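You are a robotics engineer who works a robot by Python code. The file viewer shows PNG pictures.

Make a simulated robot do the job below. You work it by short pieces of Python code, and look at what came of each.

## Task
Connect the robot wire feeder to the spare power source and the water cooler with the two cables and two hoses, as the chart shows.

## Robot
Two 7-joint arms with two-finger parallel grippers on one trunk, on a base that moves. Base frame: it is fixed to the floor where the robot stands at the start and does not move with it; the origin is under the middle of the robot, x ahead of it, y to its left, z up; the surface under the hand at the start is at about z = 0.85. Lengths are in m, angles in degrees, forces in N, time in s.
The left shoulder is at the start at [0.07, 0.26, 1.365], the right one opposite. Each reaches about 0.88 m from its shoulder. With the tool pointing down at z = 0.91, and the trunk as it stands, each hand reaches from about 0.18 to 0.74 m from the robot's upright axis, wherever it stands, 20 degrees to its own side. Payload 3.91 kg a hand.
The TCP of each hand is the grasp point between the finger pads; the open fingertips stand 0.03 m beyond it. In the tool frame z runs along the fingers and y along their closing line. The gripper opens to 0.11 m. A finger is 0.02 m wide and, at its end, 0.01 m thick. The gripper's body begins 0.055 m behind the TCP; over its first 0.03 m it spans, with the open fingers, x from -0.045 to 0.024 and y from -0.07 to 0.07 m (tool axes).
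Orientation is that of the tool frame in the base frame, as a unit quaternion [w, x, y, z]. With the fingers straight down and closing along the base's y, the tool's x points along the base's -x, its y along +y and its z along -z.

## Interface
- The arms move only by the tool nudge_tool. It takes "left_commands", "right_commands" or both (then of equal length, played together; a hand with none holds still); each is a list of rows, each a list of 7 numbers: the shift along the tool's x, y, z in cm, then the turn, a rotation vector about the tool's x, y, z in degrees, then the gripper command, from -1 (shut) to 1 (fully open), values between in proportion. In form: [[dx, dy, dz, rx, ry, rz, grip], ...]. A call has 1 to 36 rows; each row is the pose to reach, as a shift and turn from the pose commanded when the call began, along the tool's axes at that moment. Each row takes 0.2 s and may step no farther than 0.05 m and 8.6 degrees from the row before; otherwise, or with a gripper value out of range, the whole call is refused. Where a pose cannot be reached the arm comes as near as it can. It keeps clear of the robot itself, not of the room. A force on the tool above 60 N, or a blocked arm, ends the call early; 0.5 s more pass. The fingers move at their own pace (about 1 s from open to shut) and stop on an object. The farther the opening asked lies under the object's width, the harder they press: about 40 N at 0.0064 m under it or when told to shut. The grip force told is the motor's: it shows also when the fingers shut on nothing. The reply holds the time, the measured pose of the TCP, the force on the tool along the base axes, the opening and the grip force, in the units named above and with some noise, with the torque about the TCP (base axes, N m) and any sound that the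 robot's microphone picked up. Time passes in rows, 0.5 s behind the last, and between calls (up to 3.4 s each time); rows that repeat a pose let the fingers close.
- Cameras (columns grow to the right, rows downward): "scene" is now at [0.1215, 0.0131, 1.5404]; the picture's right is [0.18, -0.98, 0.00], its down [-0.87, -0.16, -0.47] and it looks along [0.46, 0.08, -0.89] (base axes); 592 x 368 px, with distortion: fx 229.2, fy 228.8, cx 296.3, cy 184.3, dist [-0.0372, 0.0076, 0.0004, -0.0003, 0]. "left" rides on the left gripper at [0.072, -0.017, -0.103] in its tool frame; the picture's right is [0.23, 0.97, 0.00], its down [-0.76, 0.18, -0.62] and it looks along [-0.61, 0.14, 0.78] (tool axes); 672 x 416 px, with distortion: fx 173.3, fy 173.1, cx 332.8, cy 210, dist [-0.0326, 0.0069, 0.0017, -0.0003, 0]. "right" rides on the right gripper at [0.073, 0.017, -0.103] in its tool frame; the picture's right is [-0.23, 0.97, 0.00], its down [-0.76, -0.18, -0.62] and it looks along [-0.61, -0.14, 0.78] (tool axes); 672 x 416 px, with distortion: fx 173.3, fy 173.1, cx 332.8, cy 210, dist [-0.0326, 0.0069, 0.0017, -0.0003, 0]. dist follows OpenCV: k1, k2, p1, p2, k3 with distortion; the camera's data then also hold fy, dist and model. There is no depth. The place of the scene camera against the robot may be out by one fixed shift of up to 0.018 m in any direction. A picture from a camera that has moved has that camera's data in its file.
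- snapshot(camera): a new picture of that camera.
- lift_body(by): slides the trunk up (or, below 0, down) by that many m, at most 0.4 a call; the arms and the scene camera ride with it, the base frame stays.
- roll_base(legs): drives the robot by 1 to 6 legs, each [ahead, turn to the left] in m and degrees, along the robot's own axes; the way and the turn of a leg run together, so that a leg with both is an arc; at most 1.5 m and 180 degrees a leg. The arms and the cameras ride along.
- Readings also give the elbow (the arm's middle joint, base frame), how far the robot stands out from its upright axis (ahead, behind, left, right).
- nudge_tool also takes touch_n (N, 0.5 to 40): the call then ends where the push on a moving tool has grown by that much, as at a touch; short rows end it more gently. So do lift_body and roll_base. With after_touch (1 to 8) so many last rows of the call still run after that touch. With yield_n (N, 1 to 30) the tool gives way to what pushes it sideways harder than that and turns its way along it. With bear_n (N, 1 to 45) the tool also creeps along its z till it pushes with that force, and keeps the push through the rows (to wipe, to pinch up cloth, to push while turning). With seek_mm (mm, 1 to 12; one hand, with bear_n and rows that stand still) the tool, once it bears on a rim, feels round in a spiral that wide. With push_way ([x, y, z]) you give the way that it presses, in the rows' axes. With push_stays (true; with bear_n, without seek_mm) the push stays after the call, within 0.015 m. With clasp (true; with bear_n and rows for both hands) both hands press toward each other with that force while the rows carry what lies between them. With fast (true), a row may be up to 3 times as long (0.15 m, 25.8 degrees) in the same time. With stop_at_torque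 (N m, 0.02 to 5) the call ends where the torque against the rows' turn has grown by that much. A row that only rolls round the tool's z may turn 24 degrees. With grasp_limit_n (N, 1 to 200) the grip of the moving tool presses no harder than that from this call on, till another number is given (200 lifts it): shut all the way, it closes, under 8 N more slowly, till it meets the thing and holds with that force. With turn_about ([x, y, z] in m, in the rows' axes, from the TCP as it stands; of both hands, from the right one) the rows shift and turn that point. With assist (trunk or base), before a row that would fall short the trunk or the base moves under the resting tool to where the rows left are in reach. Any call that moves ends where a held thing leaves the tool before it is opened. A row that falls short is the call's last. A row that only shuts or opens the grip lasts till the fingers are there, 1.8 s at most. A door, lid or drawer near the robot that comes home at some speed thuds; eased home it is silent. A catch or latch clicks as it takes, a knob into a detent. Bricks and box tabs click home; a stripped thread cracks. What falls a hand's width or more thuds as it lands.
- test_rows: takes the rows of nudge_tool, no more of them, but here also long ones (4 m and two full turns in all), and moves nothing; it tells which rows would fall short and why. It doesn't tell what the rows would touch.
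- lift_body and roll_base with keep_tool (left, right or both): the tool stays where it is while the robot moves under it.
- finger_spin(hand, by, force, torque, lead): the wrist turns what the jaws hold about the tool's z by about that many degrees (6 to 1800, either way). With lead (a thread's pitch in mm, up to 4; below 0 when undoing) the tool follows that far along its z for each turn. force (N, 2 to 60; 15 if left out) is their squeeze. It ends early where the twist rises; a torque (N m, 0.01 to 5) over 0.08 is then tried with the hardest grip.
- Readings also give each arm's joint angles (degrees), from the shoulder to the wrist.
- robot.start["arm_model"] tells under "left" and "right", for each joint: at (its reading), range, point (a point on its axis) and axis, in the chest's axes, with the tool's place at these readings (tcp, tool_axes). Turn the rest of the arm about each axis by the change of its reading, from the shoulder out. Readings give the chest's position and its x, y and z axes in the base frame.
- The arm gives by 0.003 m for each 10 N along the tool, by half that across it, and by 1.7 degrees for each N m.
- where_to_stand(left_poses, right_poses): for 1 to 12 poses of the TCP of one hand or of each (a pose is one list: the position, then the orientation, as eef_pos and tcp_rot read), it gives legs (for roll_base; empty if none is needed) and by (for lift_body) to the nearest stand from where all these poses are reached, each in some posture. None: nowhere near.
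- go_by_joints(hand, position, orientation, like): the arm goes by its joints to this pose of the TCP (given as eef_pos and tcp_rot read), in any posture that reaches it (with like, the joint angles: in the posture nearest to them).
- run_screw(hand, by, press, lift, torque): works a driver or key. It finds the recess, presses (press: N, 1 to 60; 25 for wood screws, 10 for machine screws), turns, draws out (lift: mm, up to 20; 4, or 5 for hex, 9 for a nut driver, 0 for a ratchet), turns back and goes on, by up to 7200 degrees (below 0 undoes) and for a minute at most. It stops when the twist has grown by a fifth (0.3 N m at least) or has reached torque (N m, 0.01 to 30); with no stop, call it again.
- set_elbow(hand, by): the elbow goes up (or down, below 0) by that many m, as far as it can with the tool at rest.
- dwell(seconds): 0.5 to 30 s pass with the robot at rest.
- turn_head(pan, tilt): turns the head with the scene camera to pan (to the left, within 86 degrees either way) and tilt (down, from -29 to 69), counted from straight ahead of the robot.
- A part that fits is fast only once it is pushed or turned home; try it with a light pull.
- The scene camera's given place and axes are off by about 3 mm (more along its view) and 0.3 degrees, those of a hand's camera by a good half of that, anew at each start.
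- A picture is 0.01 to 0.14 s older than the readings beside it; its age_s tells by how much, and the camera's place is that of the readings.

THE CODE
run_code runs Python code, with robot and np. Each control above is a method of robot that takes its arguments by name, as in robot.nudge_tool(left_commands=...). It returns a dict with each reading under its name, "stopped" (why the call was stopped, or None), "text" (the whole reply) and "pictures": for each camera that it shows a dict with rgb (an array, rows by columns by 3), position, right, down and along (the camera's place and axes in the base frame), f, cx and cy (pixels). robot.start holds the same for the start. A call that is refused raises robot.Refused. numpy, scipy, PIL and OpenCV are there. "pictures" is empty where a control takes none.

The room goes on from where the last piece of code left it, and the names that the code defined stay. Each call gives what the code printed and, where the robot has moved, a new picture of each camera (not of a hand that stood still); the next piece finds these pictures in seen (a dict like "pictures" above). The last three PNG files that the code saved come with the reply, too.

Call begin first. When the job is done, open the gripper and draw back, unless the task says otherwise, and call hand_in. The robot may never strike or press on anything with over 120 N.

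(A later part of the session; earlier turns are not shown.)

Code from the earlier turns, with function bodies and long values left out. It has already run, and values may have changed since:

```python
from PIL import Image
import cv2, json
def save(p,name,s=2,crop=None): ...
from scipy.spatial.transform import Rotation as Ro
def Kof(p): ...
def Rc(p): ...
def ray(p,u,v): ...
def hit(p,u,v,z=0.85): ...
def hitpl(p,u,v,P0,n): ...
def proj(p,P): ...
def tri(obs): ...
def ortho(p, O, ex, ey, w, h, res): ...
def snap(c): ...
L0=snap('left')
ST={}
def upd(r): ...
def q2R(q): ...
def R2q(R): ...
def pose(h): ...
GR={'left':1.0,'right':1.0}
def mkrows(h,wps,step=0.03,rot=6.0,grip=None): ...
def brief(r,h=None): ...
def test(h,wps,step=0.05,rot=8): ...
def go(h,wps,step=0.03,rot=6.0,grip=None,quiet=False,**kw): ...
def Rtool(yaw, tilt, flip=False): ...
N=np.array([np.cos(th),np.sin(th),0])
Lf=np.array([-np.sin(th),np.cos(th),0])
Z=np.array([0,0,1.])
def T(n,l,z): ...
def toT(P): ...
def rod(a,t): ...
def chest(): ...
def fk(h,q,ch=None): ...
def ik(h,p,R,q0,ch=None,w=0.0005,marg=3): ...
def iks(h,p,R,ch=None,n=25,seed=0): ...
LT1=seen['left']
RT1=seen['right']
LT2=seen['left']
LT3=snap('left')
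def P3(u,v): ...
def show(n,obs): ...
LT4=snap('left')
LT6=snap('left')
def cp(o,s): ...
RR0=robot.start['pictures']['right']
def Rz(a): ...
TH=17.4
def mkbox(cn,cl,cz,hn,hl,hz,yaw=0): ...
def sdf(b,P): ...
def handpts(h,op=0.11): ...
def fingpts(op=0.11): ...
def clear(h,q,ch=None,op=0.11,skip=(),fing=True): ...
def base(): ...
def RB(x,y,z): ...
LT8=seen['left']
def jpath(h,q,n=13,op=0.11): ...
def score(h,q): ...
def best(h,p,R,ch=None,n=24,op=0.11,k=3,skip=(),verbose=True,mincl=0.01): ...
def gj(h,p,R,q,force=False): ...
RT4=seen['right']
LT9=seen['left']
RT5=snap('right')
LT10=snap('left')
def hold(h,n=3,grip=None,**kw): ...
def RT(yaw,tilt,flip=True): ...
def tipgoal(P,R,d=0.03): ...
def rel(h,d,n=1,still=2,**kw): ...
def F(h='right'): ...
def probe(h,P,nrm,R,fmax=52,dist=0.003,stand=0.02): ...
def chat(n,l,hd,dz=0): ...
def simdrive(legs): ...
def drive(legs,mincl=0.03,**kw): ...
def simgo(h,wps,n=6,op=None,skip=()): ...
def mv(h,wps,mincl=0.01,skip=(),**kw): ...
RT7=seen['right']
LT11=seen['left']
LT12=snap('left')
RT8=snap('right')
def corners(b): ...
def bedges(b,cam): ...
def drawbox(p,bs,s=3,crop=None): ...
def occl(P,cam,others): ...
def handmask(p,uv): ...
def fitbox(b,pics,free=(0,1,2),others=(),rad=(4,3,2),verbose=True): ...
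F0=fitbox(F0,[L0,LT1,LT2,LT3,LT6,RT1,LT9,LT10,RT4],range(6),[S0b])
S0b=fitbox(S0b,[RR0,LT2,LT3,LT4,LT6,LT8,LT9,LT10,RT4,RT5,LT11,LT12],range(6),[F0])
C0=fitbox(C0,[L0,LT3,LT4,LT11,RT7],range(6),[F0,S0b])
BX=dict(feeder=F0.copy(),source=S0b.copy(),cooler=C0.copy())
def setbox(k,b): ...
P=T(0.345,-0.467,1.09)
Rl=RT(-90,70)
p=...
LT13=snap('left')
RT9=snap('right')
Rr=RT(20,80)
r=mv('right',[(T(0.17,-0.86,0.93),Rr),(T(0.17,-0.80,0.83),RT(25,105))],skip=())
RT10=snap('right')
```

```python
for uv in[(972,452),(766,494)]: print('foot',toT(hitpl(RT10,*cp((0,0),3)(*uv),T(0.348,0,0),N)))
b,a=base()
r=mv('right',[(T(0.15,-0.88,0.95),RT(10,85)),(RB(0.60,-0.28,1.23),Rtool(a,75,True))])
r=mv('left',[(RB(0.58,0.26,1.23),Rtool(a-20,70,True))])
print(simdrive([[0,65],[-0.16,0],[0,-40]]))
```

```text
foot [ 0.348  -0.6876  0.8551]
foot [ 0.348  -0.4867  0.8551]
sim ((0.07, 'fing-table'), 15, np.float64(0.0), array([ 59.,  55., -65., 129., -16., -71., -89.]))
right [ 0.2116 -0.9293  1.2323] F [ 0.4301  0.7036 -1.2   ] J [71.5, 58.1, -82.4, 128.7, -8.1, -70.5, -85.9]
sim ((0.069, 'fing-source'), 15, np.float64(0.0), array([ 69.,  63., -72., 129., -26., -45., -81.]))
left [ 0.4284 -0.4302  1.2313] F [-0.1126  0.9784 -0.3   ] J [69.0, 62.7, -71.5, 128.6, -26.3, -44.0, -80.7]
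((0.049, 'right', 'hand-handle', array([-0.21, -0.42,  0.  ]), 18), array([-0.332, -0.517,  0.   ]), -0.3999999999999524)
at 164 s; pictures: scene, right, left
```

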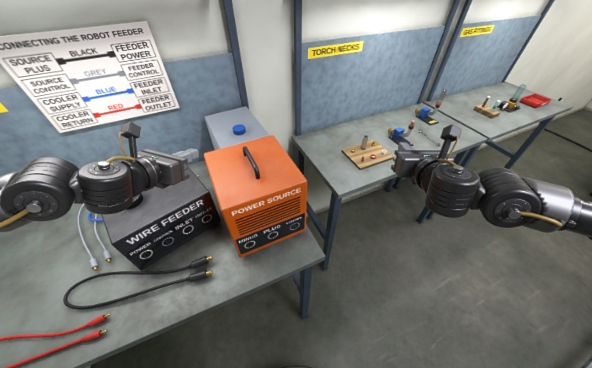

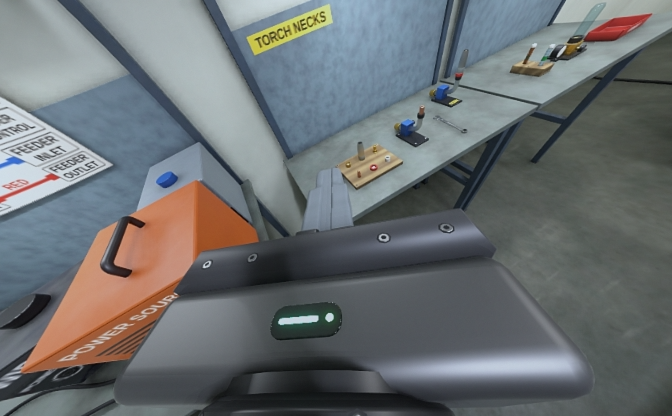

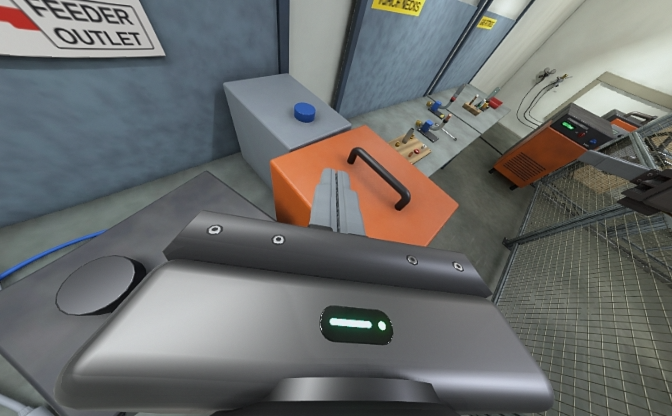

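```python
r=drive([[0,65],[-0.19,0],[0,-39.4],[0.15,0]])
robot.turn_head(pan=0,tilt=50)
def sloc(k,n,l,z): b=BX[k];return T(b[0],b[1],z)+Rz(TH+b[2])@np.array([n,l,0])
def sdir(k,n,l,z=0): return Rz(TH+BX[k][2])@np.array([n,l,z])
for h,s in(('right',-1),('left',1)):
    P=sloc('source',-0.113,s*0.127,1.093)
    for yaw,tl in[(80,70),(90,70),(90,55)]:
        R=RT(-s*yaw,tl);print(h,yaw,tl,simgo(h,[(tipgoal(P+s*Lf*0.06+Z*0.08,R),R),(tipgoal(P+s*Lf*0.025,R),R)]))
```

```text
sim ((0.049, 'right', 'hand-handle', array([-0.21, -0.42,  0.  ]), 18), array([-0.205, -0.536,  0.   ]), 0.20000000000004547)
base [-0.2085 -0.5338  0.    ] -0.5 None
right 80 70 ((0.022, 'fing-source'), 16, np.float64(0.0), array([  70.,   57.,  -91.,   93.,  -18.,   37., -122.]))
right 90 70 ((0.024, 'fing-source'), 17, np.float64(0.0), array([  75.,   52.,  -97.,   84.,  -23.,   50., -129.]))
right 90 55 ((0.022, 'fing-source'), 16, np.float64(0.0), array([  82.,   51.,  -96.,   89.,  -40.,   37., -131.]))
left 80 70 ((0.022, 'fing-source'), 18, np.float64(0.0), array([  63.,   48.,  -80.,   99.,  -24.,   20., -121.]))
left 90 70 ((0.024, 'fing-source'), 18, np.float64(0.0), array([  67.,   44.,  -83.,   90.,  -29.,   34., -127.]))
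left 90 55 ((0.022, 'fing-source'), 18, np.float64(0.0), array([  75.,   42.,  -83.,   94.,  -43.,   23., -124.]))
at 173 s; pictures: scene, right, left
```

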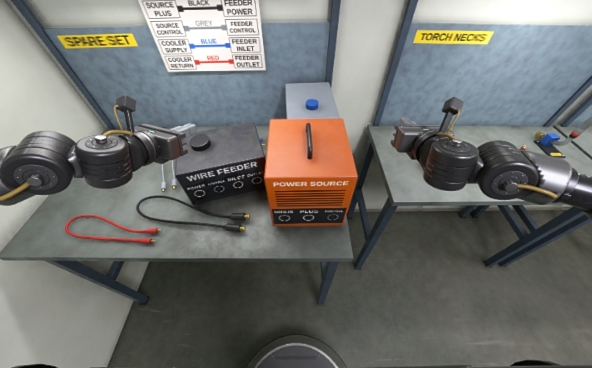

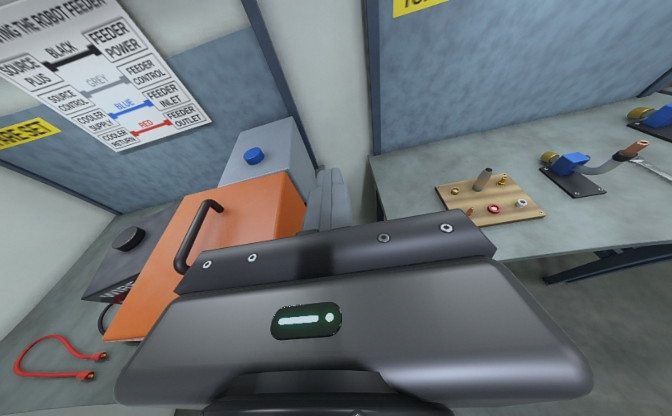

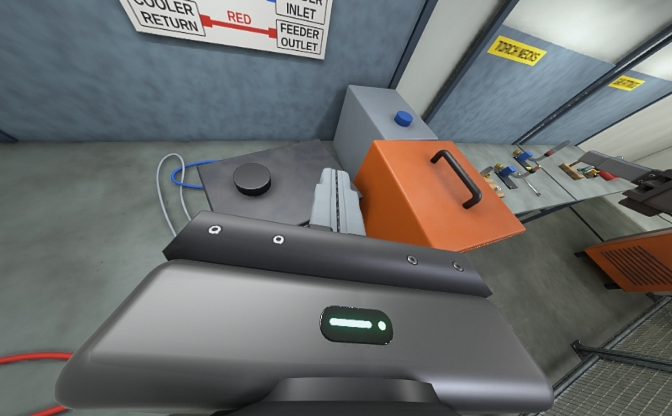

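```python
import inspect
def bedges(b,cam,zb=0.856):
    C=corners(b);ks=['FL','FR','BR','BL'];E=[]
    cen=T(b[0],b[1],0);vis={}
    for i in range(4):
        a,c=C[ks[i]],C[ks[(i+1)%4]];m=(a+c)/2;vis[i]=(np.r_[cam[:2],0]-m)@(m-cen)>0
    for i in range(4):
        a,c=C[ks[i]],C[ks[(i+1)%4]]
        if cam[2]>b[5] or vis[i]: E.append((a+Z*b[5],c+Z*b[5]))
        if vis[i]: E.append((a+Z*zb,c+Z*zb))
        if vis[i] or vis[(i-1)%4]: E.append((a+Z*zb,a+Z*b[5]))
    return E
F0=fitbox(F0,[L0,LT1,LT2,LT3,LT6,RT1,LT9,LT10,RT4],range(6),[S0b])
S0b=fitbox(S0b,[RR0,LT2,LT3,LT4,LT6,LT8,LT9,LT10,RT4,RT5,LT11,LT12,RT8,RT7],range(6),[F0])
C0=fitbox(C0,[L0,LT3,LT4,LT11,RT7],range(6),[F0,S0b])
BX0=dict(feeder=F0.copy(),source=S0b.copy(),cooler=C0.copy())
LT14=snap('left');RT11=snap('right')
setbox('source',fitbox(S0b,[LT14,RT11,RT10,LT13,RT9],others=[F0]))
setbox('cooler',fitbox(np.r_[BX['cooler'][:3],C0[3:]],[LT14,RT11,LT12,RT8,LT13,RT9],others=[F0,S0b]))
setbox('feeder',fitbox(np.r_[BX['feeder'][:3],F0[3:]],[LT14,LT12,LT11,LT13],others=[S0b]))
SOFF=np.array([0,-0.012,0.])
def fixs(p,off=None):
    q=dict(p);q['position']=np.array(p['position'])+Rz(base()[1])@(SOFF if off is None else off);return q
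def sc(): return fixs(snap('scene'))
A11=snap('scene')
for off in[(0,0.012,0),(0,-0.012,0),(0,0,0)]:
    print(off)
    for k in BX: fitbox(BX[k],[fixs(A11,np.array(off))],(0,1,2,5),[BX[j] for j in BX if j!=k])
```

```text
[ 0.5632 -0.2698 16.996   0.1072  0.1476  1.0248] n 484 med 0.46
[ 0.4618 -0.5889 -0.3479  0.1343  0.1238  1.112 ] n 392 med 0.55
[ 0.7576 -0.6041 -0.6942  0.134   0.0952  1.0964] n 319 med 0.41
[ 0.46   -0.5927  2.0026  0.1343  0.1238  1.112 ] n 185 med 0.71
[ 0.7549 -0.6079  1.8403  0.134   0.0952  1.0964] n 372 med 0.5
[ 0.5707 -0.2693 15.8126  0.1072  0.1476  1.0248] n 79 med 0.28
(0, 0.012, 0)
[ 0.5763 -0.2705 17.1409  0.1072  0.1476  1.0216] n 60 med 0.23
[ 0.4775 -0.5908 -0.4949  0.1343  0.1238  1.1012] n 74 med 0.43
[ 0.7667 -0.5837  2.2311  0.134   0.0952  1.09  ] n 48 med 0.17
(0, -0.012, 0)
[ 0.5686 -0.2733 16.538   0.1072  0.1476  1.0231] n 81 med 0.23
[ 0.4693 -0.589   0.5719  0.1343  0.1238  1.108 ] n 97 med 0.25
[ 0.7598 -0.6075  1.6988  0.134   0.0952  1.0926] n 63 med 0.16
(0, 0, 0)
[ 0.5689 -0.2612 16.5747  0.1072  0.1476  1.0228] n 83 med 0.21
[ 0.4776 -0.6029 -0.4636  0.1343  0.1238  1.101 ] n 73 med 0.31
[ 0.7601 -0.5955  1.7351  0.134   0.0952  1.0925] n 63 med 0.19
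at 173 s; pictures: none, as the robot has not moved
```

```python
SOFF=np.array([-0.005,-0.012,0.003])
setbox('source',fitbox(BX0['source'],[sc()],others=[BX['feeder']]))
def touchside(h,s,yaw=90,tl=70,n=-0.11,z=1.093,first=True):
    P=sloc('source',n,s*0.127,z);nr=sdir('source',0,s);R=RT(-s*yaw+BX['source'][2]*0.5,tl)
    w=[(tipgoal(P+nr*0.06+Z*0.08,R),R)] if first else []
    r=mv(h,w+[(tipgoal(P+nr*0.022,R),R)],grip=-1,mincl=0.005)
    if not r: return None
    r=upd(robot.nudge_tool(**{h+'_commands':mkrows(h,[(tipgoal(P-nr*0.02,R),R)],0.002)},touch_n=4))
    tp=pose(h)[0]+R[:,2]*0.03;print('contact',toT(tp),'face off',round((tp-P)@nr,4),r['stopped'] is not None)
    return r
r=touchside('right',-1)
def bear(h,way,n=10,f=45,**kw):
    p0,R=pose(h);w=R.T@(np.array(way)/np.linalg.norm(way))
    r=upd(robot.nudge_tool(**{h+'_commands':[[0,0,0,0,0,0,float(GR[h])]]*n},bear_n=f,push_way=list(map(float,w)),**kw))
    print('moved',toT(pose(h)[0]-p0),'F',F(h),'t',r['time_s']);
    ex=[l for l in r['text'].split('\n') if not l.startswith(('left_','right_','time_s','trunk','robot x','stands','chest','head pan','left joints','right joints','stops so'))]
    if ex: print(ex)
    return r
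if r: r=bear('right',sdir('source',-0.62,0.77,0.15),n=10)
```

```text
[ 0.4633 -0.5889  0.6166  0.1343  0.1238  1.112 ] n 110 med 0.26
sim ((0.022, 'fing-source'), 17, np.float64(0.0), array([  76.,   51.,  -97.,   83.,  -23.,   50., -129.]))
right [ 0.356  -0.7691  1.1025] F [-0.0954  0.0299  0.5   ] J [73.6, 51.0, -93.4, 82.0, -26.7, 50.1, -131.1]
contact [ 0.3566 -0.7173  1.0944] face off 0.0002 True
moved [-0.0105 -0.0009 -0.0001] F [ 18.1094 -39.524   -3.2   ] t 183.1
at 183 s; pictures: scene, right, left
```

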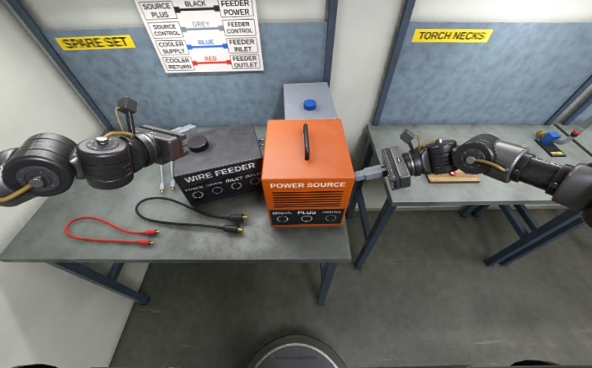

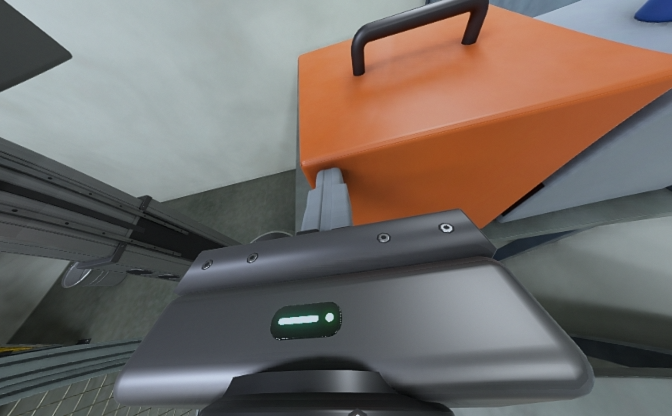

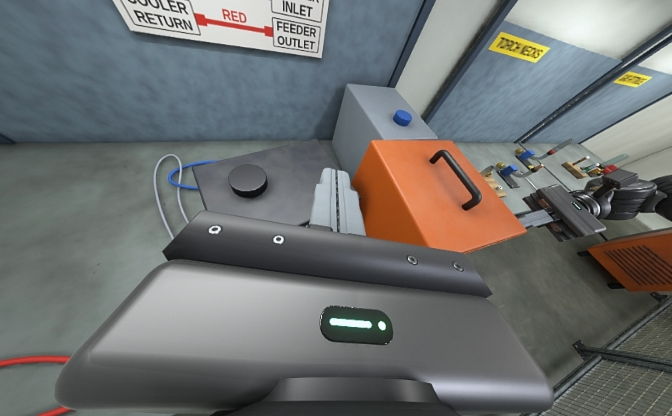

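```python
r=hold('right',2);print(F('right'),toT(pose('right')[0]))
r=rel('right',-Lf*0.035,n=4);print(F('right'),toT(pose('right')[0]))
r=touchside('right',-1,n=-0.112,z=1.096,first=False)
def shove(h,nin,tan,dist,t=0.30,u=0.18,fmax=53,steps=30,step=0.003,lead=0.0,verbose=True):
    # nin: push direction; tan: wanted sideways part
    p0=pose(h)[0];last=p0;log=[];moving=False
    for i in range(steps):
        f=-np.array(ST[h+'_wrist_force']);fn=f@nin;ft=f@tan;fu=f[2];tot=np.linalg.norm(f)
        if (pose(h)[0]-p0)@nin>=dist: print('reached');break
        if tot>fmax: print('force cap');break
        dn=0.008 if tot<25 else (0.004 if tot<40 else (step if moving else 0.0015))
        fn2=fn+(0 if moving else dn*1500)
        dt=np.clip((t*fn2-ft)/2500,-0.004,0.004)+(lead*dn if moving else 0);du=np.clip((u*fn2-fu)/3500,-0.003,0.003)
        r=rel(h,nin*dn+tan*dt+Z*du,n=2,still=1)
        p=pose(h)[0];moving=(p-last)@nin>0.0008;last=p
        f=-np.array(ST[h+'_wrist_force'])
        if verbose: print(i,'d',np.array([(p-p0)@nin,(p-p0)@tan,(p-p0)[2]]).round(4),'f',np.array([f@nin,f@tan,f[2]]).round(1),round(np.linalg.norm(f),1))
        if r['stopped']: print(r['stopped']);break
    return pose(h)[0]-p0
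d=shove('right',sdir('source',0,1),sdir('source',-1,0),0.008,steps=16)
```

```text
[ 18.5751 -39.0412  -3.1   ] [ 0.3462 -0.7463  1.1047]
[0.0299 0.0954 0.5   ] [ 0.3328 -0.7524  1.1075]
sim ((0.009, 'fing-source'), 33, np.float64(0.0), array([  73.,   52.,  -93.,   83.,  -27.,   49., -131.]))
right [ 0.3539 -0.7689  1.1062] F [ 0.5369  0.0413 -0.8   ] J [73.7, 51.2, -92.7, 82.4, -27.6, 50.0, -130.8]
contact [ 0.3534 -0.7174  1.0953] face off 0.0003 True
0 d [-0.      0.0002  0.0001] f [13.4  1.8 -0.1] 13.6
1 d [0.     0.0004 0.0004] f [24.9  4.1  3.7] 25.5
2 d [0.0002 0.0011 0.0008] f [31.1  7.6  5.4] 32.4
3 d [0.0002 0.0013 0.0007] f [37.7 10.2  2.7] 39.2
4 d [0.0003 0.0015 0.0008] f [42.8 11.4  3.3] 44.4
5 d [0.0003 0.0015 0.0009] f [46.3 12.   6. ] 48.2
6 d [0.0036 0.0041 0.0024] f [43.3  9.6  9.6] 45.4
7 d [0.0058 0.0069 0.0019] f [45.9  4.5  7.5] 46.8
8 d [0.0103 0.0123 0.0021] f [44.5  3.5  7.8] 45.3
reached
at 198 s; pictures: scene, right
```

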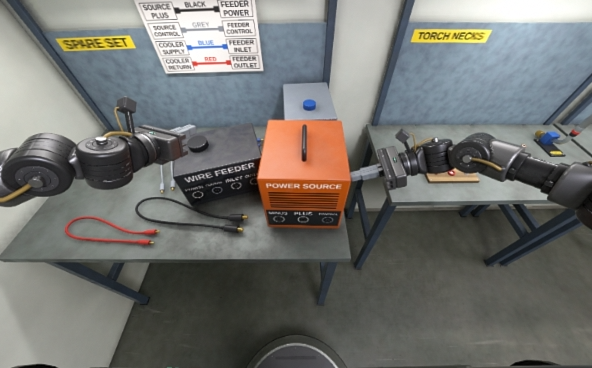

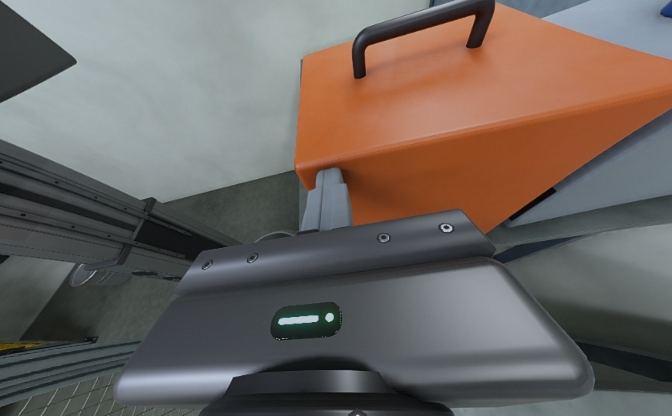

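```python
def arc(h,piv,deg,stepmm=3,guard=11,extra=None):
    p0,R0=pose(h);tip=p0+R0[:,2]*0.03
    n=min(34,int(np.ceil(np.radians(abs(deg))*np.linalg.norm((tip-piv)[:2])/(stepmm/1000))));rows=[]
    for i in range(1,n+1):
        Q=Rz(deg*i/n);p=piv+Q@(p0-piv);R=Q@R0
        if extra is not None: p=p+extra*min(1,i/3)
        rows.append([*map(float,R0.T@(p-p0)*100),*map(float,np.degrees(Ro.from_matrix(R0.T@R).as_rotvec())),float(GR[h])])
    rows+=[rows[-1]]*2
    r=upd(robot.nudge_tool(**{h+'_commands':rows},touch_n=guard))
    print('arc moved',toT(pose(h)[0]+pose(h)[1][:,2]*0.03-tip),'F',F(h),r['stopped']);return r
def pivotbox(k,piv,deg):
    b=BX[k].copy();c=piv+Rz(deg)@(T(b[0],b[1],0)-piv);b[0],b[1]=toT(c)[:2];b[2]+=deg;return b
def track(k,guess,pics=None,rad=(5,3,2)):
    setbox(k,fitbox(guess,pics or [sc()],others=[BX[j] for j in BX if j!=k],rad=rad))
    print(k,'from start',(BX[k][:3]-BX0[k][:3]).round(4))
piv=sloc('source',0.113,0.102,0)
track('source',pivotbox('source',piv,-2.8))
r=arc('right',piv,-3.5)
track('source',pivotbox('source',piv,-3.5))
```

```text
[ 0.4589 -0.5851 -2.2459  0.1343  0.1238  1.112 ] n 98 med 0.24
source from start [-0.0029  0.0038 -1.8979]
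arc moved [-0.0039  0.0028  0.002 ] F [-3.0674 -8.7847 -0.7   ] stopped in row 4 (right hand): the force on the tool changed by as much as was asked; the commanded pose now lies on the row's line, as far along as the tool got
[ 0.4574 -0.5838 -3.2611  0.1343  0.1238  1.112 ] n 94 med 0.24
source from start [-0.0044  0.0051 -2.9131]
at 199 s; pictures: scene, right, left
```

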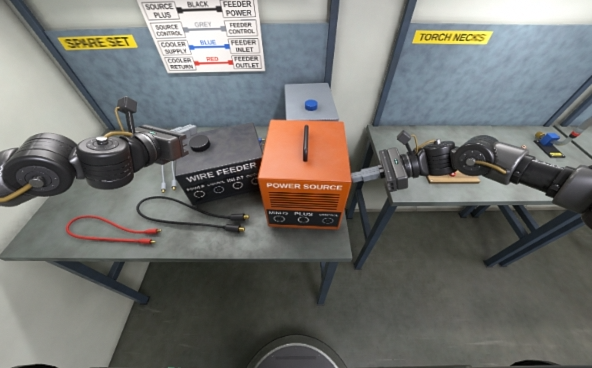

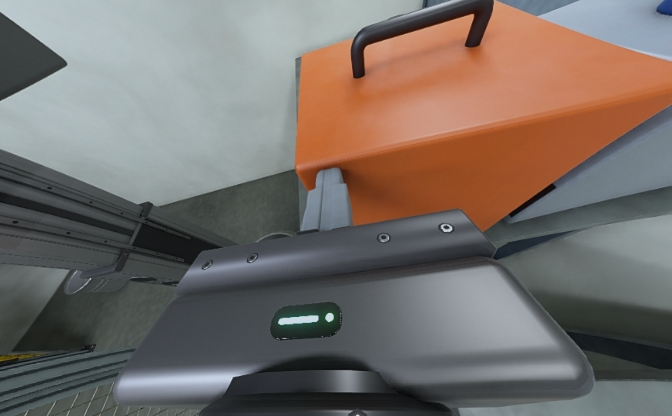

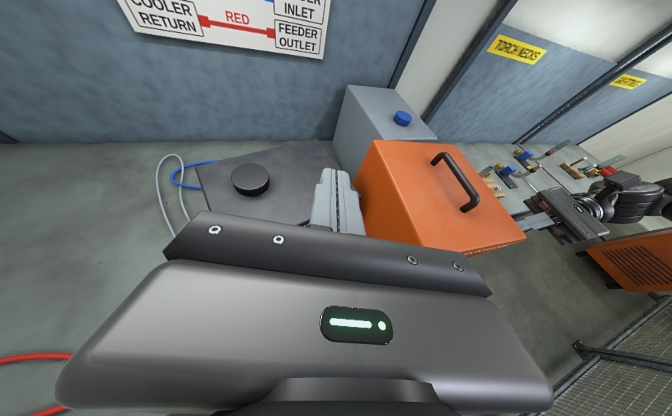

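```python
piv=sloc('source',0.113,0.102,0)
d=shove('right',sdir('source',0,1),sdir('source',-1,0),0.014,steps=20,lead=0.9,t=0.28)
ang=-np.degrees(np.linalg.norm(d[:2])/0.322);print(ang)
track('source',pivotbox('source',piv,ang))
```

```text
0 d [0.     0.0004 0.0001] f [24.5  2.1  3.3] 24.9
1 d [0.0004 0.0009 0.0009] f [36.8  8.6  4.1] 38.0
2 d [0.0005 0.001  0.0009] f [43.2  9.7  5.4] 44.6
3 d [0.0005 0.0011 0.001 ] f [43.2 12.1  5. ] 45.1
4 d [0.0005 0.0012 0.0011] f [46.2 12.1  7.9] 48.4
5 d [ 0.0049  0.006  -0.0002] f [43.1  4.1  8. ] 44.0
6 d [0.0074 0.0104 0.    ] f [44.7  9.1  8.2] 46.3
7 d [ 0.0074  0.0107 -0.0001] f [45.6 15.1  5.4] 48.3
8 d [0.0112 0.0145 0.0006] f [45.   6.9  6.8] 46.0
9 d [0.0149 0.0188 0.0007] f [45.1  6.9  7. ] 46.2
reached
-4.276494046973604
[ 0.4585 -0.5784 -7.7468  0.1343  0.1238  1.112 ] n 95 med 0.43
source from start [-0.0033  0.0105 -7.3989]
at 207 s; pictures: scene, right, left
```

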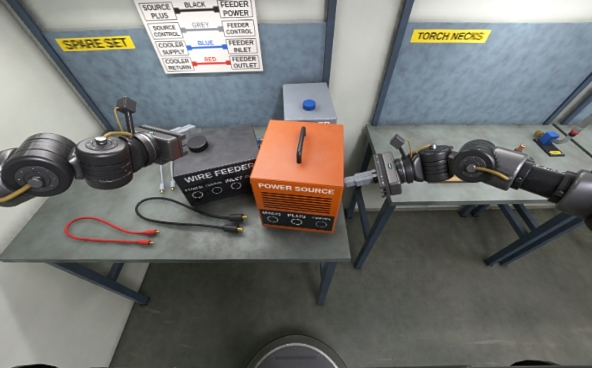

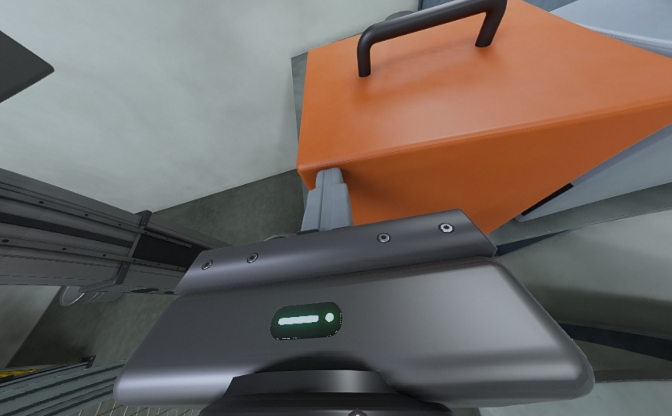

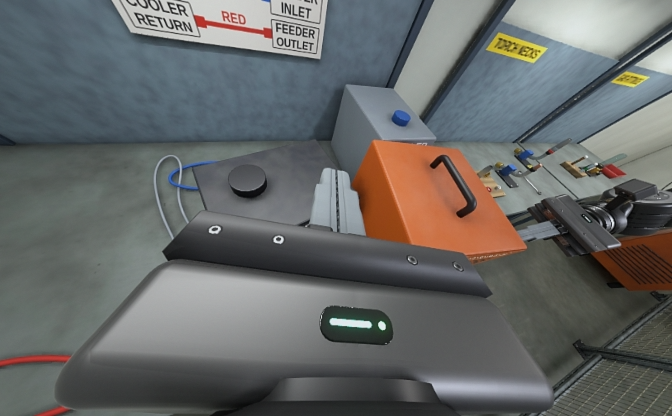

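```python
A12=sc();LT15=snap('left');RT12=snap('right')
g=pivotbox('source',piv,0);g[:3]=[0.449,-0.575,-7.7]
b1=fitbox(g,[A12],others=[BX['feeder']],rad=(3,2,2));b2=fitbox(g,[LT15,RT12],others=[BX['feeder']]);b3=fitbox(g,[A12,LT15,RT12],others=[BX['feeder']])
Image.fromarray(np.hstack([drawbox(A12,[b1],6,(235,100,365,250)),drawbox(A12,[BX['source']],6,(235,100,365,250))])).save('a.png')
Image.fromarray(drawbox(LT15,[b2],4,(300,80,600,290))).save('b.png')
```

```text
[ 0.4494 -0.5778 -8.06    0.1343  0.1238  1.112 ] n 97 med 0.28
[ 0.4494 -0.5805 -8.7345  0.1343  0.1238  1.112 ] n 56 med 0.36
[ 0.4493 -0.579  -8.5988  0.1343  0.1238  1.112 ] n 157 med 0.45
at 207 s; pictures: a.png, b.png
```

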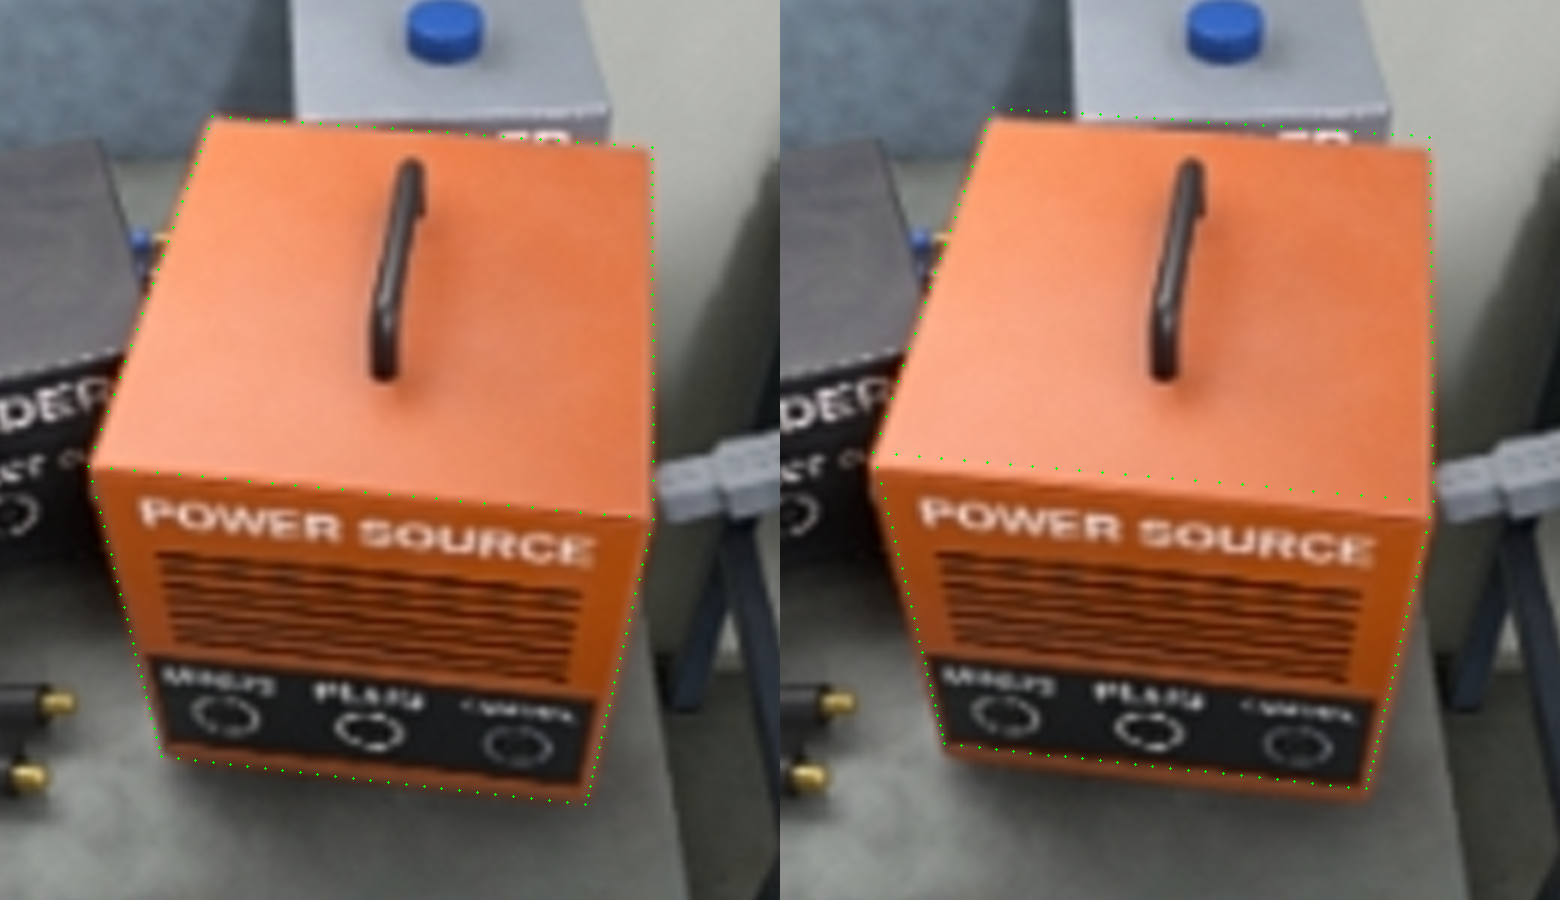

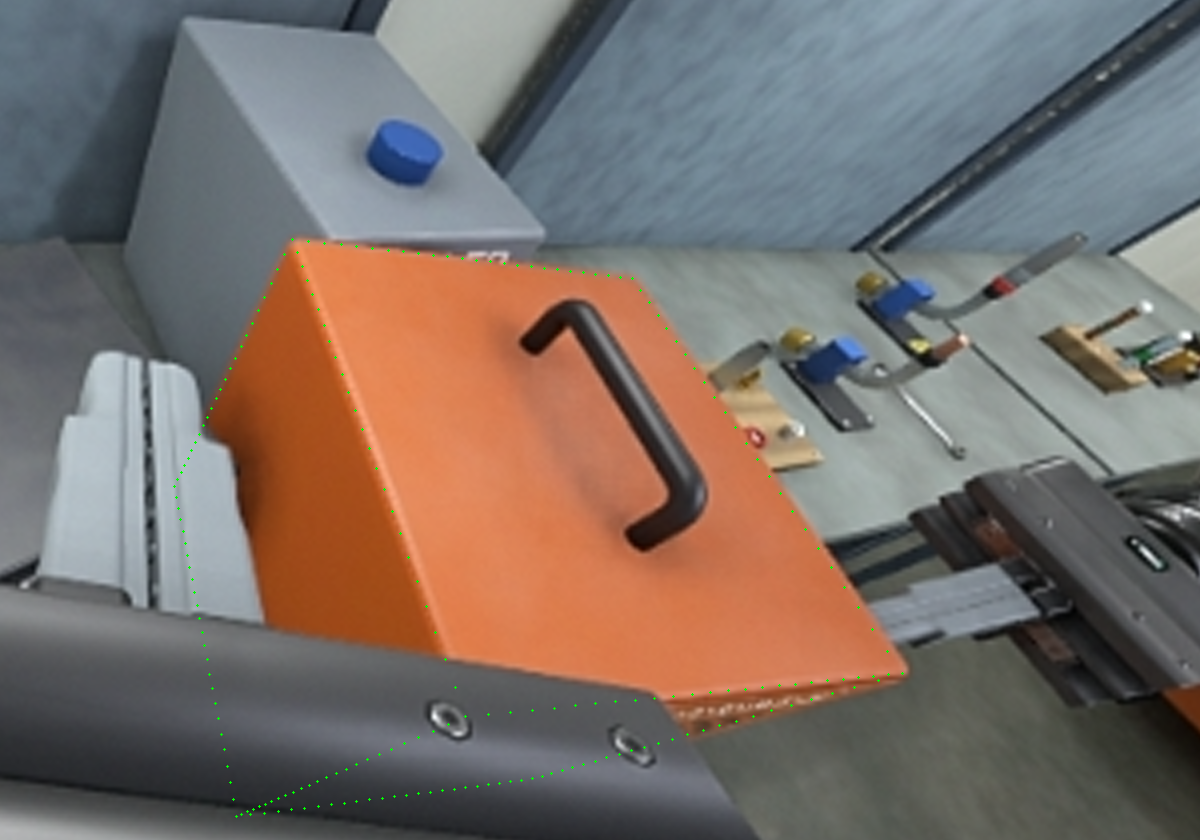

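```python
setbox('source',b1)
def track(k,guess,pics=None,rad=(2.5,2,1.5)):
    setbox(k,fitbox(guess,pics or [sc()],others=[BX[j] for j in BX if j!=k],rad=rad))
    print(k,'from start',(BX[k][:3]-BX0[k][:3]).round(4))
def swing(h,s,dist,**kw):
    piv=sloc('source',0.113,-s*0.102,0)
    d=shove(h,sdir('source',0,-s),sdir('source',-1,0),dist,steps=25,lead=0.9,t=0.28,**kw)
    ang=s*np.degrees(np.linalg.norm(d[:2])/0.322-0.004);print('ang',ang,'F',F(h))
    track('source',pivotbox('source',piv,ang))
def release(h,s,back=0.06):
    r=rel(h,sdir('source',0,s)*back+sdir('source',0.012,0),n=12);print('released',F(h),r['stopped'])
swing('right',-1,0.009);release('right',-1,0.075)
track('source',BX['source'])
r=touchside('left',1,yaw=85,n=-0.112,z=1.096)
```

```text
0 d [ 0.      0.     -0.0001] f [43.4 11.   8.5] 45.5
1 d [ 0.      0.0001 -0.0001] f [44.3 13.3  8.1] 47.0
2 d [0.0014 0.0047 0.0019] f [19.6  4.9  2.8] 20.3
stopped in row 3 (right hand): the force on the tool passed its limit at 75 N (the readings are from after the stop); the commanded pose is now the measured one
ang -0.6492213280172701 F [  2.1017 -20.0458  -2.8   ]
[ 0.4489 -0.577  -8.154   0.1343  0.1238  1.112 ] n 100 med 0.2
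source from start [-0.0129  0.0119 -7.8061]
released [0.4415 0.0712 0.5   ] None
[ 0.4491 -0.5768 -8.1794  0.1343  0.1238  1.112 ] n 101 med 0.25
source from start [-0.0127  0.0121 -7.8314]
sim ((0.02, 'fing-source'), 19, np.float64(0.0), array([  68.,   46.,  -83.,   88.,  -30.,   37., -128.]))
left [ 0.3565 -0.3846  1.1065] F [ 0.0242  0.4116 -0.2   ] J [66.3, 46.6, -80.1, 88.6, -32.4, 35.9, -128.6]
contact [ 0.3555 -0.4322  1.0951] face off 0.0027 True
at 220 s; hardest force stop 75 N; pictures: scene, right, left
```

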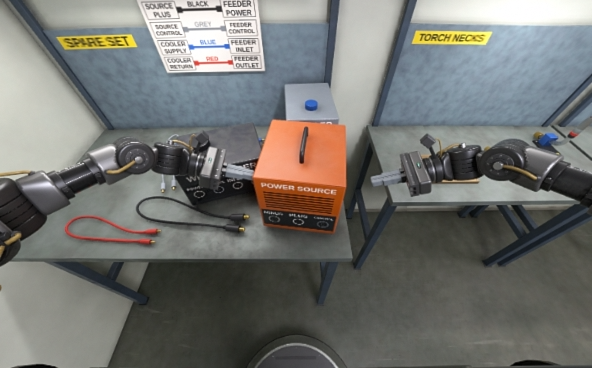

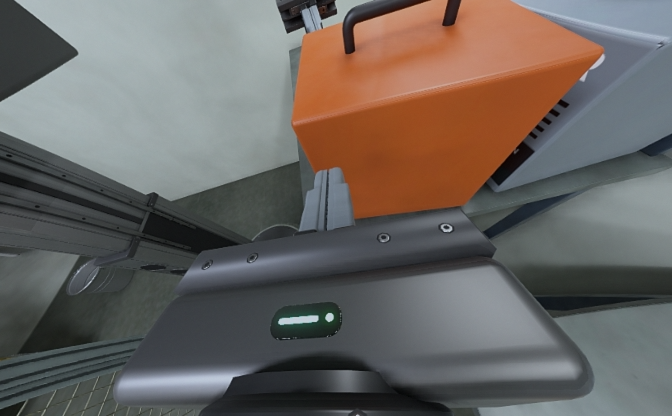

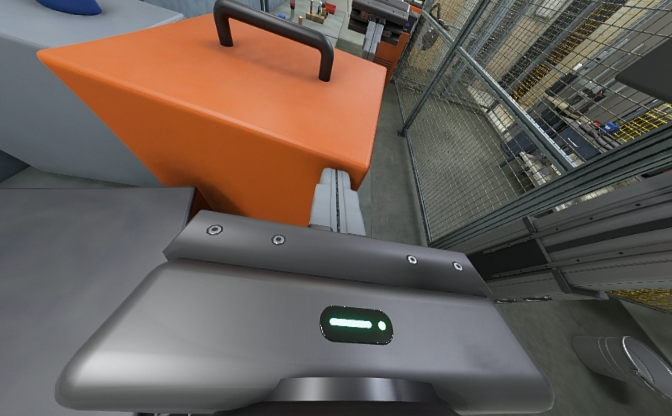

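```python
def shove(h,nin,tan,dist,t=0.30,u=0.18,fmax=53,steps=30,step=0.003,lead=0.0,verbose=True):
    p0=pose(h)[0];last=p0;moving=False;cmd=np.zeros(3)
    for i in range(steps):
        f=-np.array(ST[h+'_wrist_force']);fn=f@nin;ft=f@tan;fu=f[2];tot=np.linalg.norm(f)
        if (pose(h)[0]-p0)@nin>=dist: print('reached');break
        if tot>fmax: print('force cap');break
        dn=0.007 if tot<25 else (0.004 if tot<38 else (step if moving else 0.0015))
        fn2=fn+(0 if moving else dn*1500)
        dt=np.clip((t*fn2-ft)/3500,-0.003,0.003)+(lead*dn if moving else 0);du=np.clip((u*fn2-fu)/5000,-0.002,0.002)
        dd=nin*dn+tan*dt+Z*du;cmd+=dd
        r=rel(h,dd,n=max(3,int(np.linalg.norm(dd)/0.0009)) if tot>30 else 3,still=1)
        p=pose(h)[0];moving=(p-last)@nin>0.0008;last=p
        f=-np.array(ST[h+'_wrist_force'])
        if verbose: print(i,'d',np.array([(p-p0)@nin,(p-p0)@tan,(p-p0)[2]]).round(4),'f',np.array([f@nin,f@tan,f[2]]).round(1),round(np.linalg.norm(f),1),'off',round(np.linalg.norm(cmd-(p-p0)),4),ST['chest position'][2],ST[h+'_joint angles'])
        if r['stopped']: print(r['stopped']);break
    return pose(h)[0]-p0
swing('left',1,0.027)
```

```text
0 d [0.0002 0.0002 0.0001] f [10.6  0.7  0.8] 10.7 off 0.0069 1.3698 [65.6, 44.8, -79.5, 89.9, -31.5, 32.9, -127.2]
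1 d [-0.0005  0.      0.0013] f [21.8  1.   1.7] 21.9 off 0.0147 1.3702 [65.5, 44.8, -79.3, 90.6, -31.5, 32.1, -126.9]
2 d [-0.0004  0.0004  0.0013] f [31.4  3.1  3.5] 31.8 off 0.0218 1.37 [65.4, 45.0, -79.1, 91.4, -31.4, 31.0, -126.4]
3 d [0.0004 0.0008 0.0012] f [35.8  6.2  2.3] 36.4 off 0.0254 1.3696 [65.3, 45.1, -79.0, 91.9, -31.2, 30.3, -126.1]
4 d [0.0004 0.0013 0.0012] f [41.4  9.6  1.8] 42.5 off 0.0295 1.3703 [65.0, 45.3, -78.8, 92.7, -31.0, 29.5, -125.7]
5 d [-0.0006  0.0013  0.0006] f [44.6  9.9  6.6] 46.1 off 0.0323 1.3692 [65.2, 45.3, -78.7, 93.0, -31.1, 29.0, -125.5]
6 d [0.0014 0.0026 0.0028] f [46.1 10.1  5.4] 47.5 off 0.0316 1.3693 [65.1, 45.3, -78.7, 93.3, -31.2, 28.7, -125.4]
7 d [0.0036 0.0068 0.0005] f [44.7  8.   6.8] 45.9 off 0.0326 1.3692 [64.9, 45.4, -78.6, 94.3, -31.1, 27.9, -125.1]
8 d [0.0087 0.0097 0.0004] f [42.7  9.1  5.7] 44.0 off 0.0308 1.3693 [64.5, 45.6, -78.4, 95.5, -30.9, 27.0, -124.7]
9 d [0.0117 0.0121 0.0017] f [17.3  6.4  6.2] 19.4 off 0.0309 1.3704 [64.6, 46.4, -78.5, 95.8, -31.3, 26.5, -124.6]
stopped in row 5 (left hand): the force on the tool passed its limit at 80 N (the readings are from after the stop); the commanded pose is now the measured one
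ang 2.7708402429898027 F [ 8.7525 16.2251 -6.2   ]
[ 0.4431 -0.5803 -4.8993  0.1343  0.1238  1.112 ] n 101 med 0.25
source from start [-0.0187  0.0086 -4.5514]
at 231 s; hardest force stop 80 N; pictures: scene, left
```

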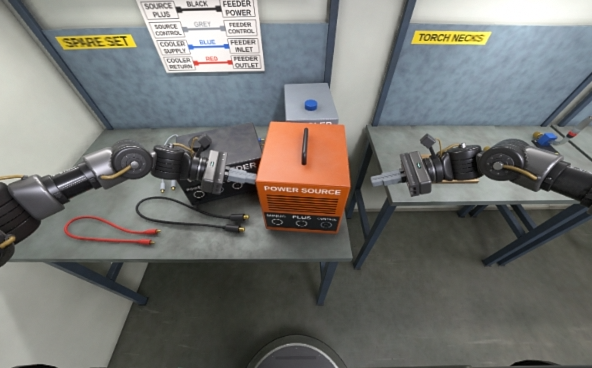

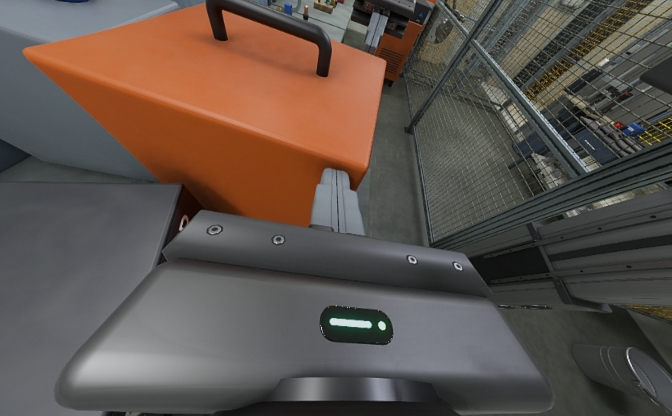

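```python
c4=cp((300,80),4);c6b=cp((235,100),6)
def tos(P,b): return Rz(TH+b[2]).T@(P-T(b[0],b[1],0))
for nm,uv in dict(fpost=(641,541),rpost=(533,346)).items(): print(nm,tos(hit(LT15,*c4(*uv),1.112),b1))
for nm,uv in dict(fc=(690,492),rc=(573,313),mid=(630,400)).items(): print(nm,tos(hitpl(LT15,*c4(*uv),T(b1[0],b1[1],0),Rz(TH+b1[2])[:,1]),b1))
Hh=sloc('source',-0.025,0,1.146)
for tl in(30,45,55):
    R=RT(BX['source'][2],tl);p=tipgoal(Hh,R,0.012)
    print(tl,simgo('right',[(pose('right')[0]+Z*0.13,None),(p+Z*0.08,R),(p,R)],skip=('handle',),op=0.05))
```

```text
fpost [-0.0612 -0.0091  1.112 ]
rpost [ 0.0638 -0.0103  1.112 ]
fc [-0.0571 -0.      1.1491]
rc [ 0.0523 -0.      1.1471]
mid [-0.0055 -0.      1.148 ]
30 ((0.013, 'fing-source'), 1, np.float64(0.0), array([ 100.,    3., -101.,   86.,  -78.,  -19.,   -3.]))
45 ((0.014, 'fing-source'), 1, np.float64(0.0), array([ 100.,    1., -107.,   95.,  -79.,  -36.,    9.]))
55 ((0.015, 'fing-source'), 1, np.float64(0.0), array([ 102.,   -3., -115.,   99.,  -80.,  -45.,   21.]))
at 231 s; pictures: none, as the robot has not moved
```

```python
def Rax(ax,deg): return Ro.from_rotvec(np.array(ax)/np.linalg.norm(ax)*np.radians(deg)).as_matrix()
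def Rhandle(s,tl,roll): return Rax(sdir('source',1,0),-s*roll)@RT(BX['source'][2],tl)
print(toT(Rhandle(-1,30,30)[:,2]))
for tl,roll in[(10,35),(25,35),(40,35),(10,50),(25,50),(40,50)]:
    R=Rhandle(-1,tl,roll);p=tipgoal(Hh,R,0.017)
    print(tl,roll,simgo('right',[(pose('right')[0]+Z*0.10,None),(p-R[:,2]*0.06,R),(p,R)],skip=('handle',),op=0.034,n=4))
```

```text
[ 0.5352  0.3887 -0.75  ]
10 35 ((0.007, 'fing-source'), 21, np.float64(0.0), array([ 88.,  23., -85.,  86., -58.,   2., -20.]))
25 35 ((0.005, 'fing-source'), 25, np.float64(0.0), array([ 86.,  26., -85.,  99., -54., -20., -13.]))
40 35 ((0.005, 'fing-source'), 21, np.float64(0.0), array([ 84.,  25., -88., 107., -51., -42.,  -8.]))
10 50 ((0.004, 'fing-source'), 34, np.float64(0.0), array([ 79.,  30., -79.,  89., -46.,   5., -25.]))
25 50 ((0.003, 'fing-source'), 31, np.float64(0.0), array([ 76.,  33., -80., 102., -39., -18., -20.]))
40 50 ((0.003, 'fing-source'), 22, np.float64(0.0), array([ 72.,  32., -81., 110., -31., -41., -22.]))
at 231 s; pictures: none, as the robot has not moved
```

```python
def g4(op): return float(np.clip(op/0.055-1,-1,1))
r=rel('left',sdir('source',0,1)*0.008,n=3)
Hh=sloc('source',-0.02,-0.002,1.147);R=Rhandle(-1,25,35);p=tipgoal(Hh,R,0.018)
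r=mv('right',[(pose('right')[0]+Z*0.10,None),(p-R[:,2]*0.05,R)],grip=g4(0.04))
RT13=snap('right');LT16=snap('left')
def mark(p,Ps,s=3,crop=None):
    im=cv2.resize(p['rgb'],None,fx=s,fy=s,interpolation=cv2.INTER_CUBIC).copy()
    for u,v in proj(p,Ps):
        if u>-100: cv2.circle(im,(int((u+.5)*s),int((v+.5)*s)),2,(0,255,0),-1)
    if crop: im=im[crop[1]*s:crop[3]*s,crop[0]*s:crop[2]*s]
    return im
bar=[sloc('source',n,-0.002,1.147) for n in np.linspace(-0.05,0.05,11)]
Image.fromarray(mark(RT13,bar,3,(130,0,550,260))).save('a.png');Image.fromarray(mark(LT16,bar,3,(130,0,550,260))).save('b.png')
```

```text
sim ((0.022, 'fing-handle'), 25, np.float64(0.0), array([ 89.,  31., -82., 106., -59., -18.,  -8.]))
right [ 0.3918 -0.6126  1.1976] F [ 0.3988 -1.0681 -0.2   ] J [88.4, 30.3, -81.2, 105.9, -59.8, -18.4, -8.2]
at 237 s; pictures: scene, right, a.png, b.png
```

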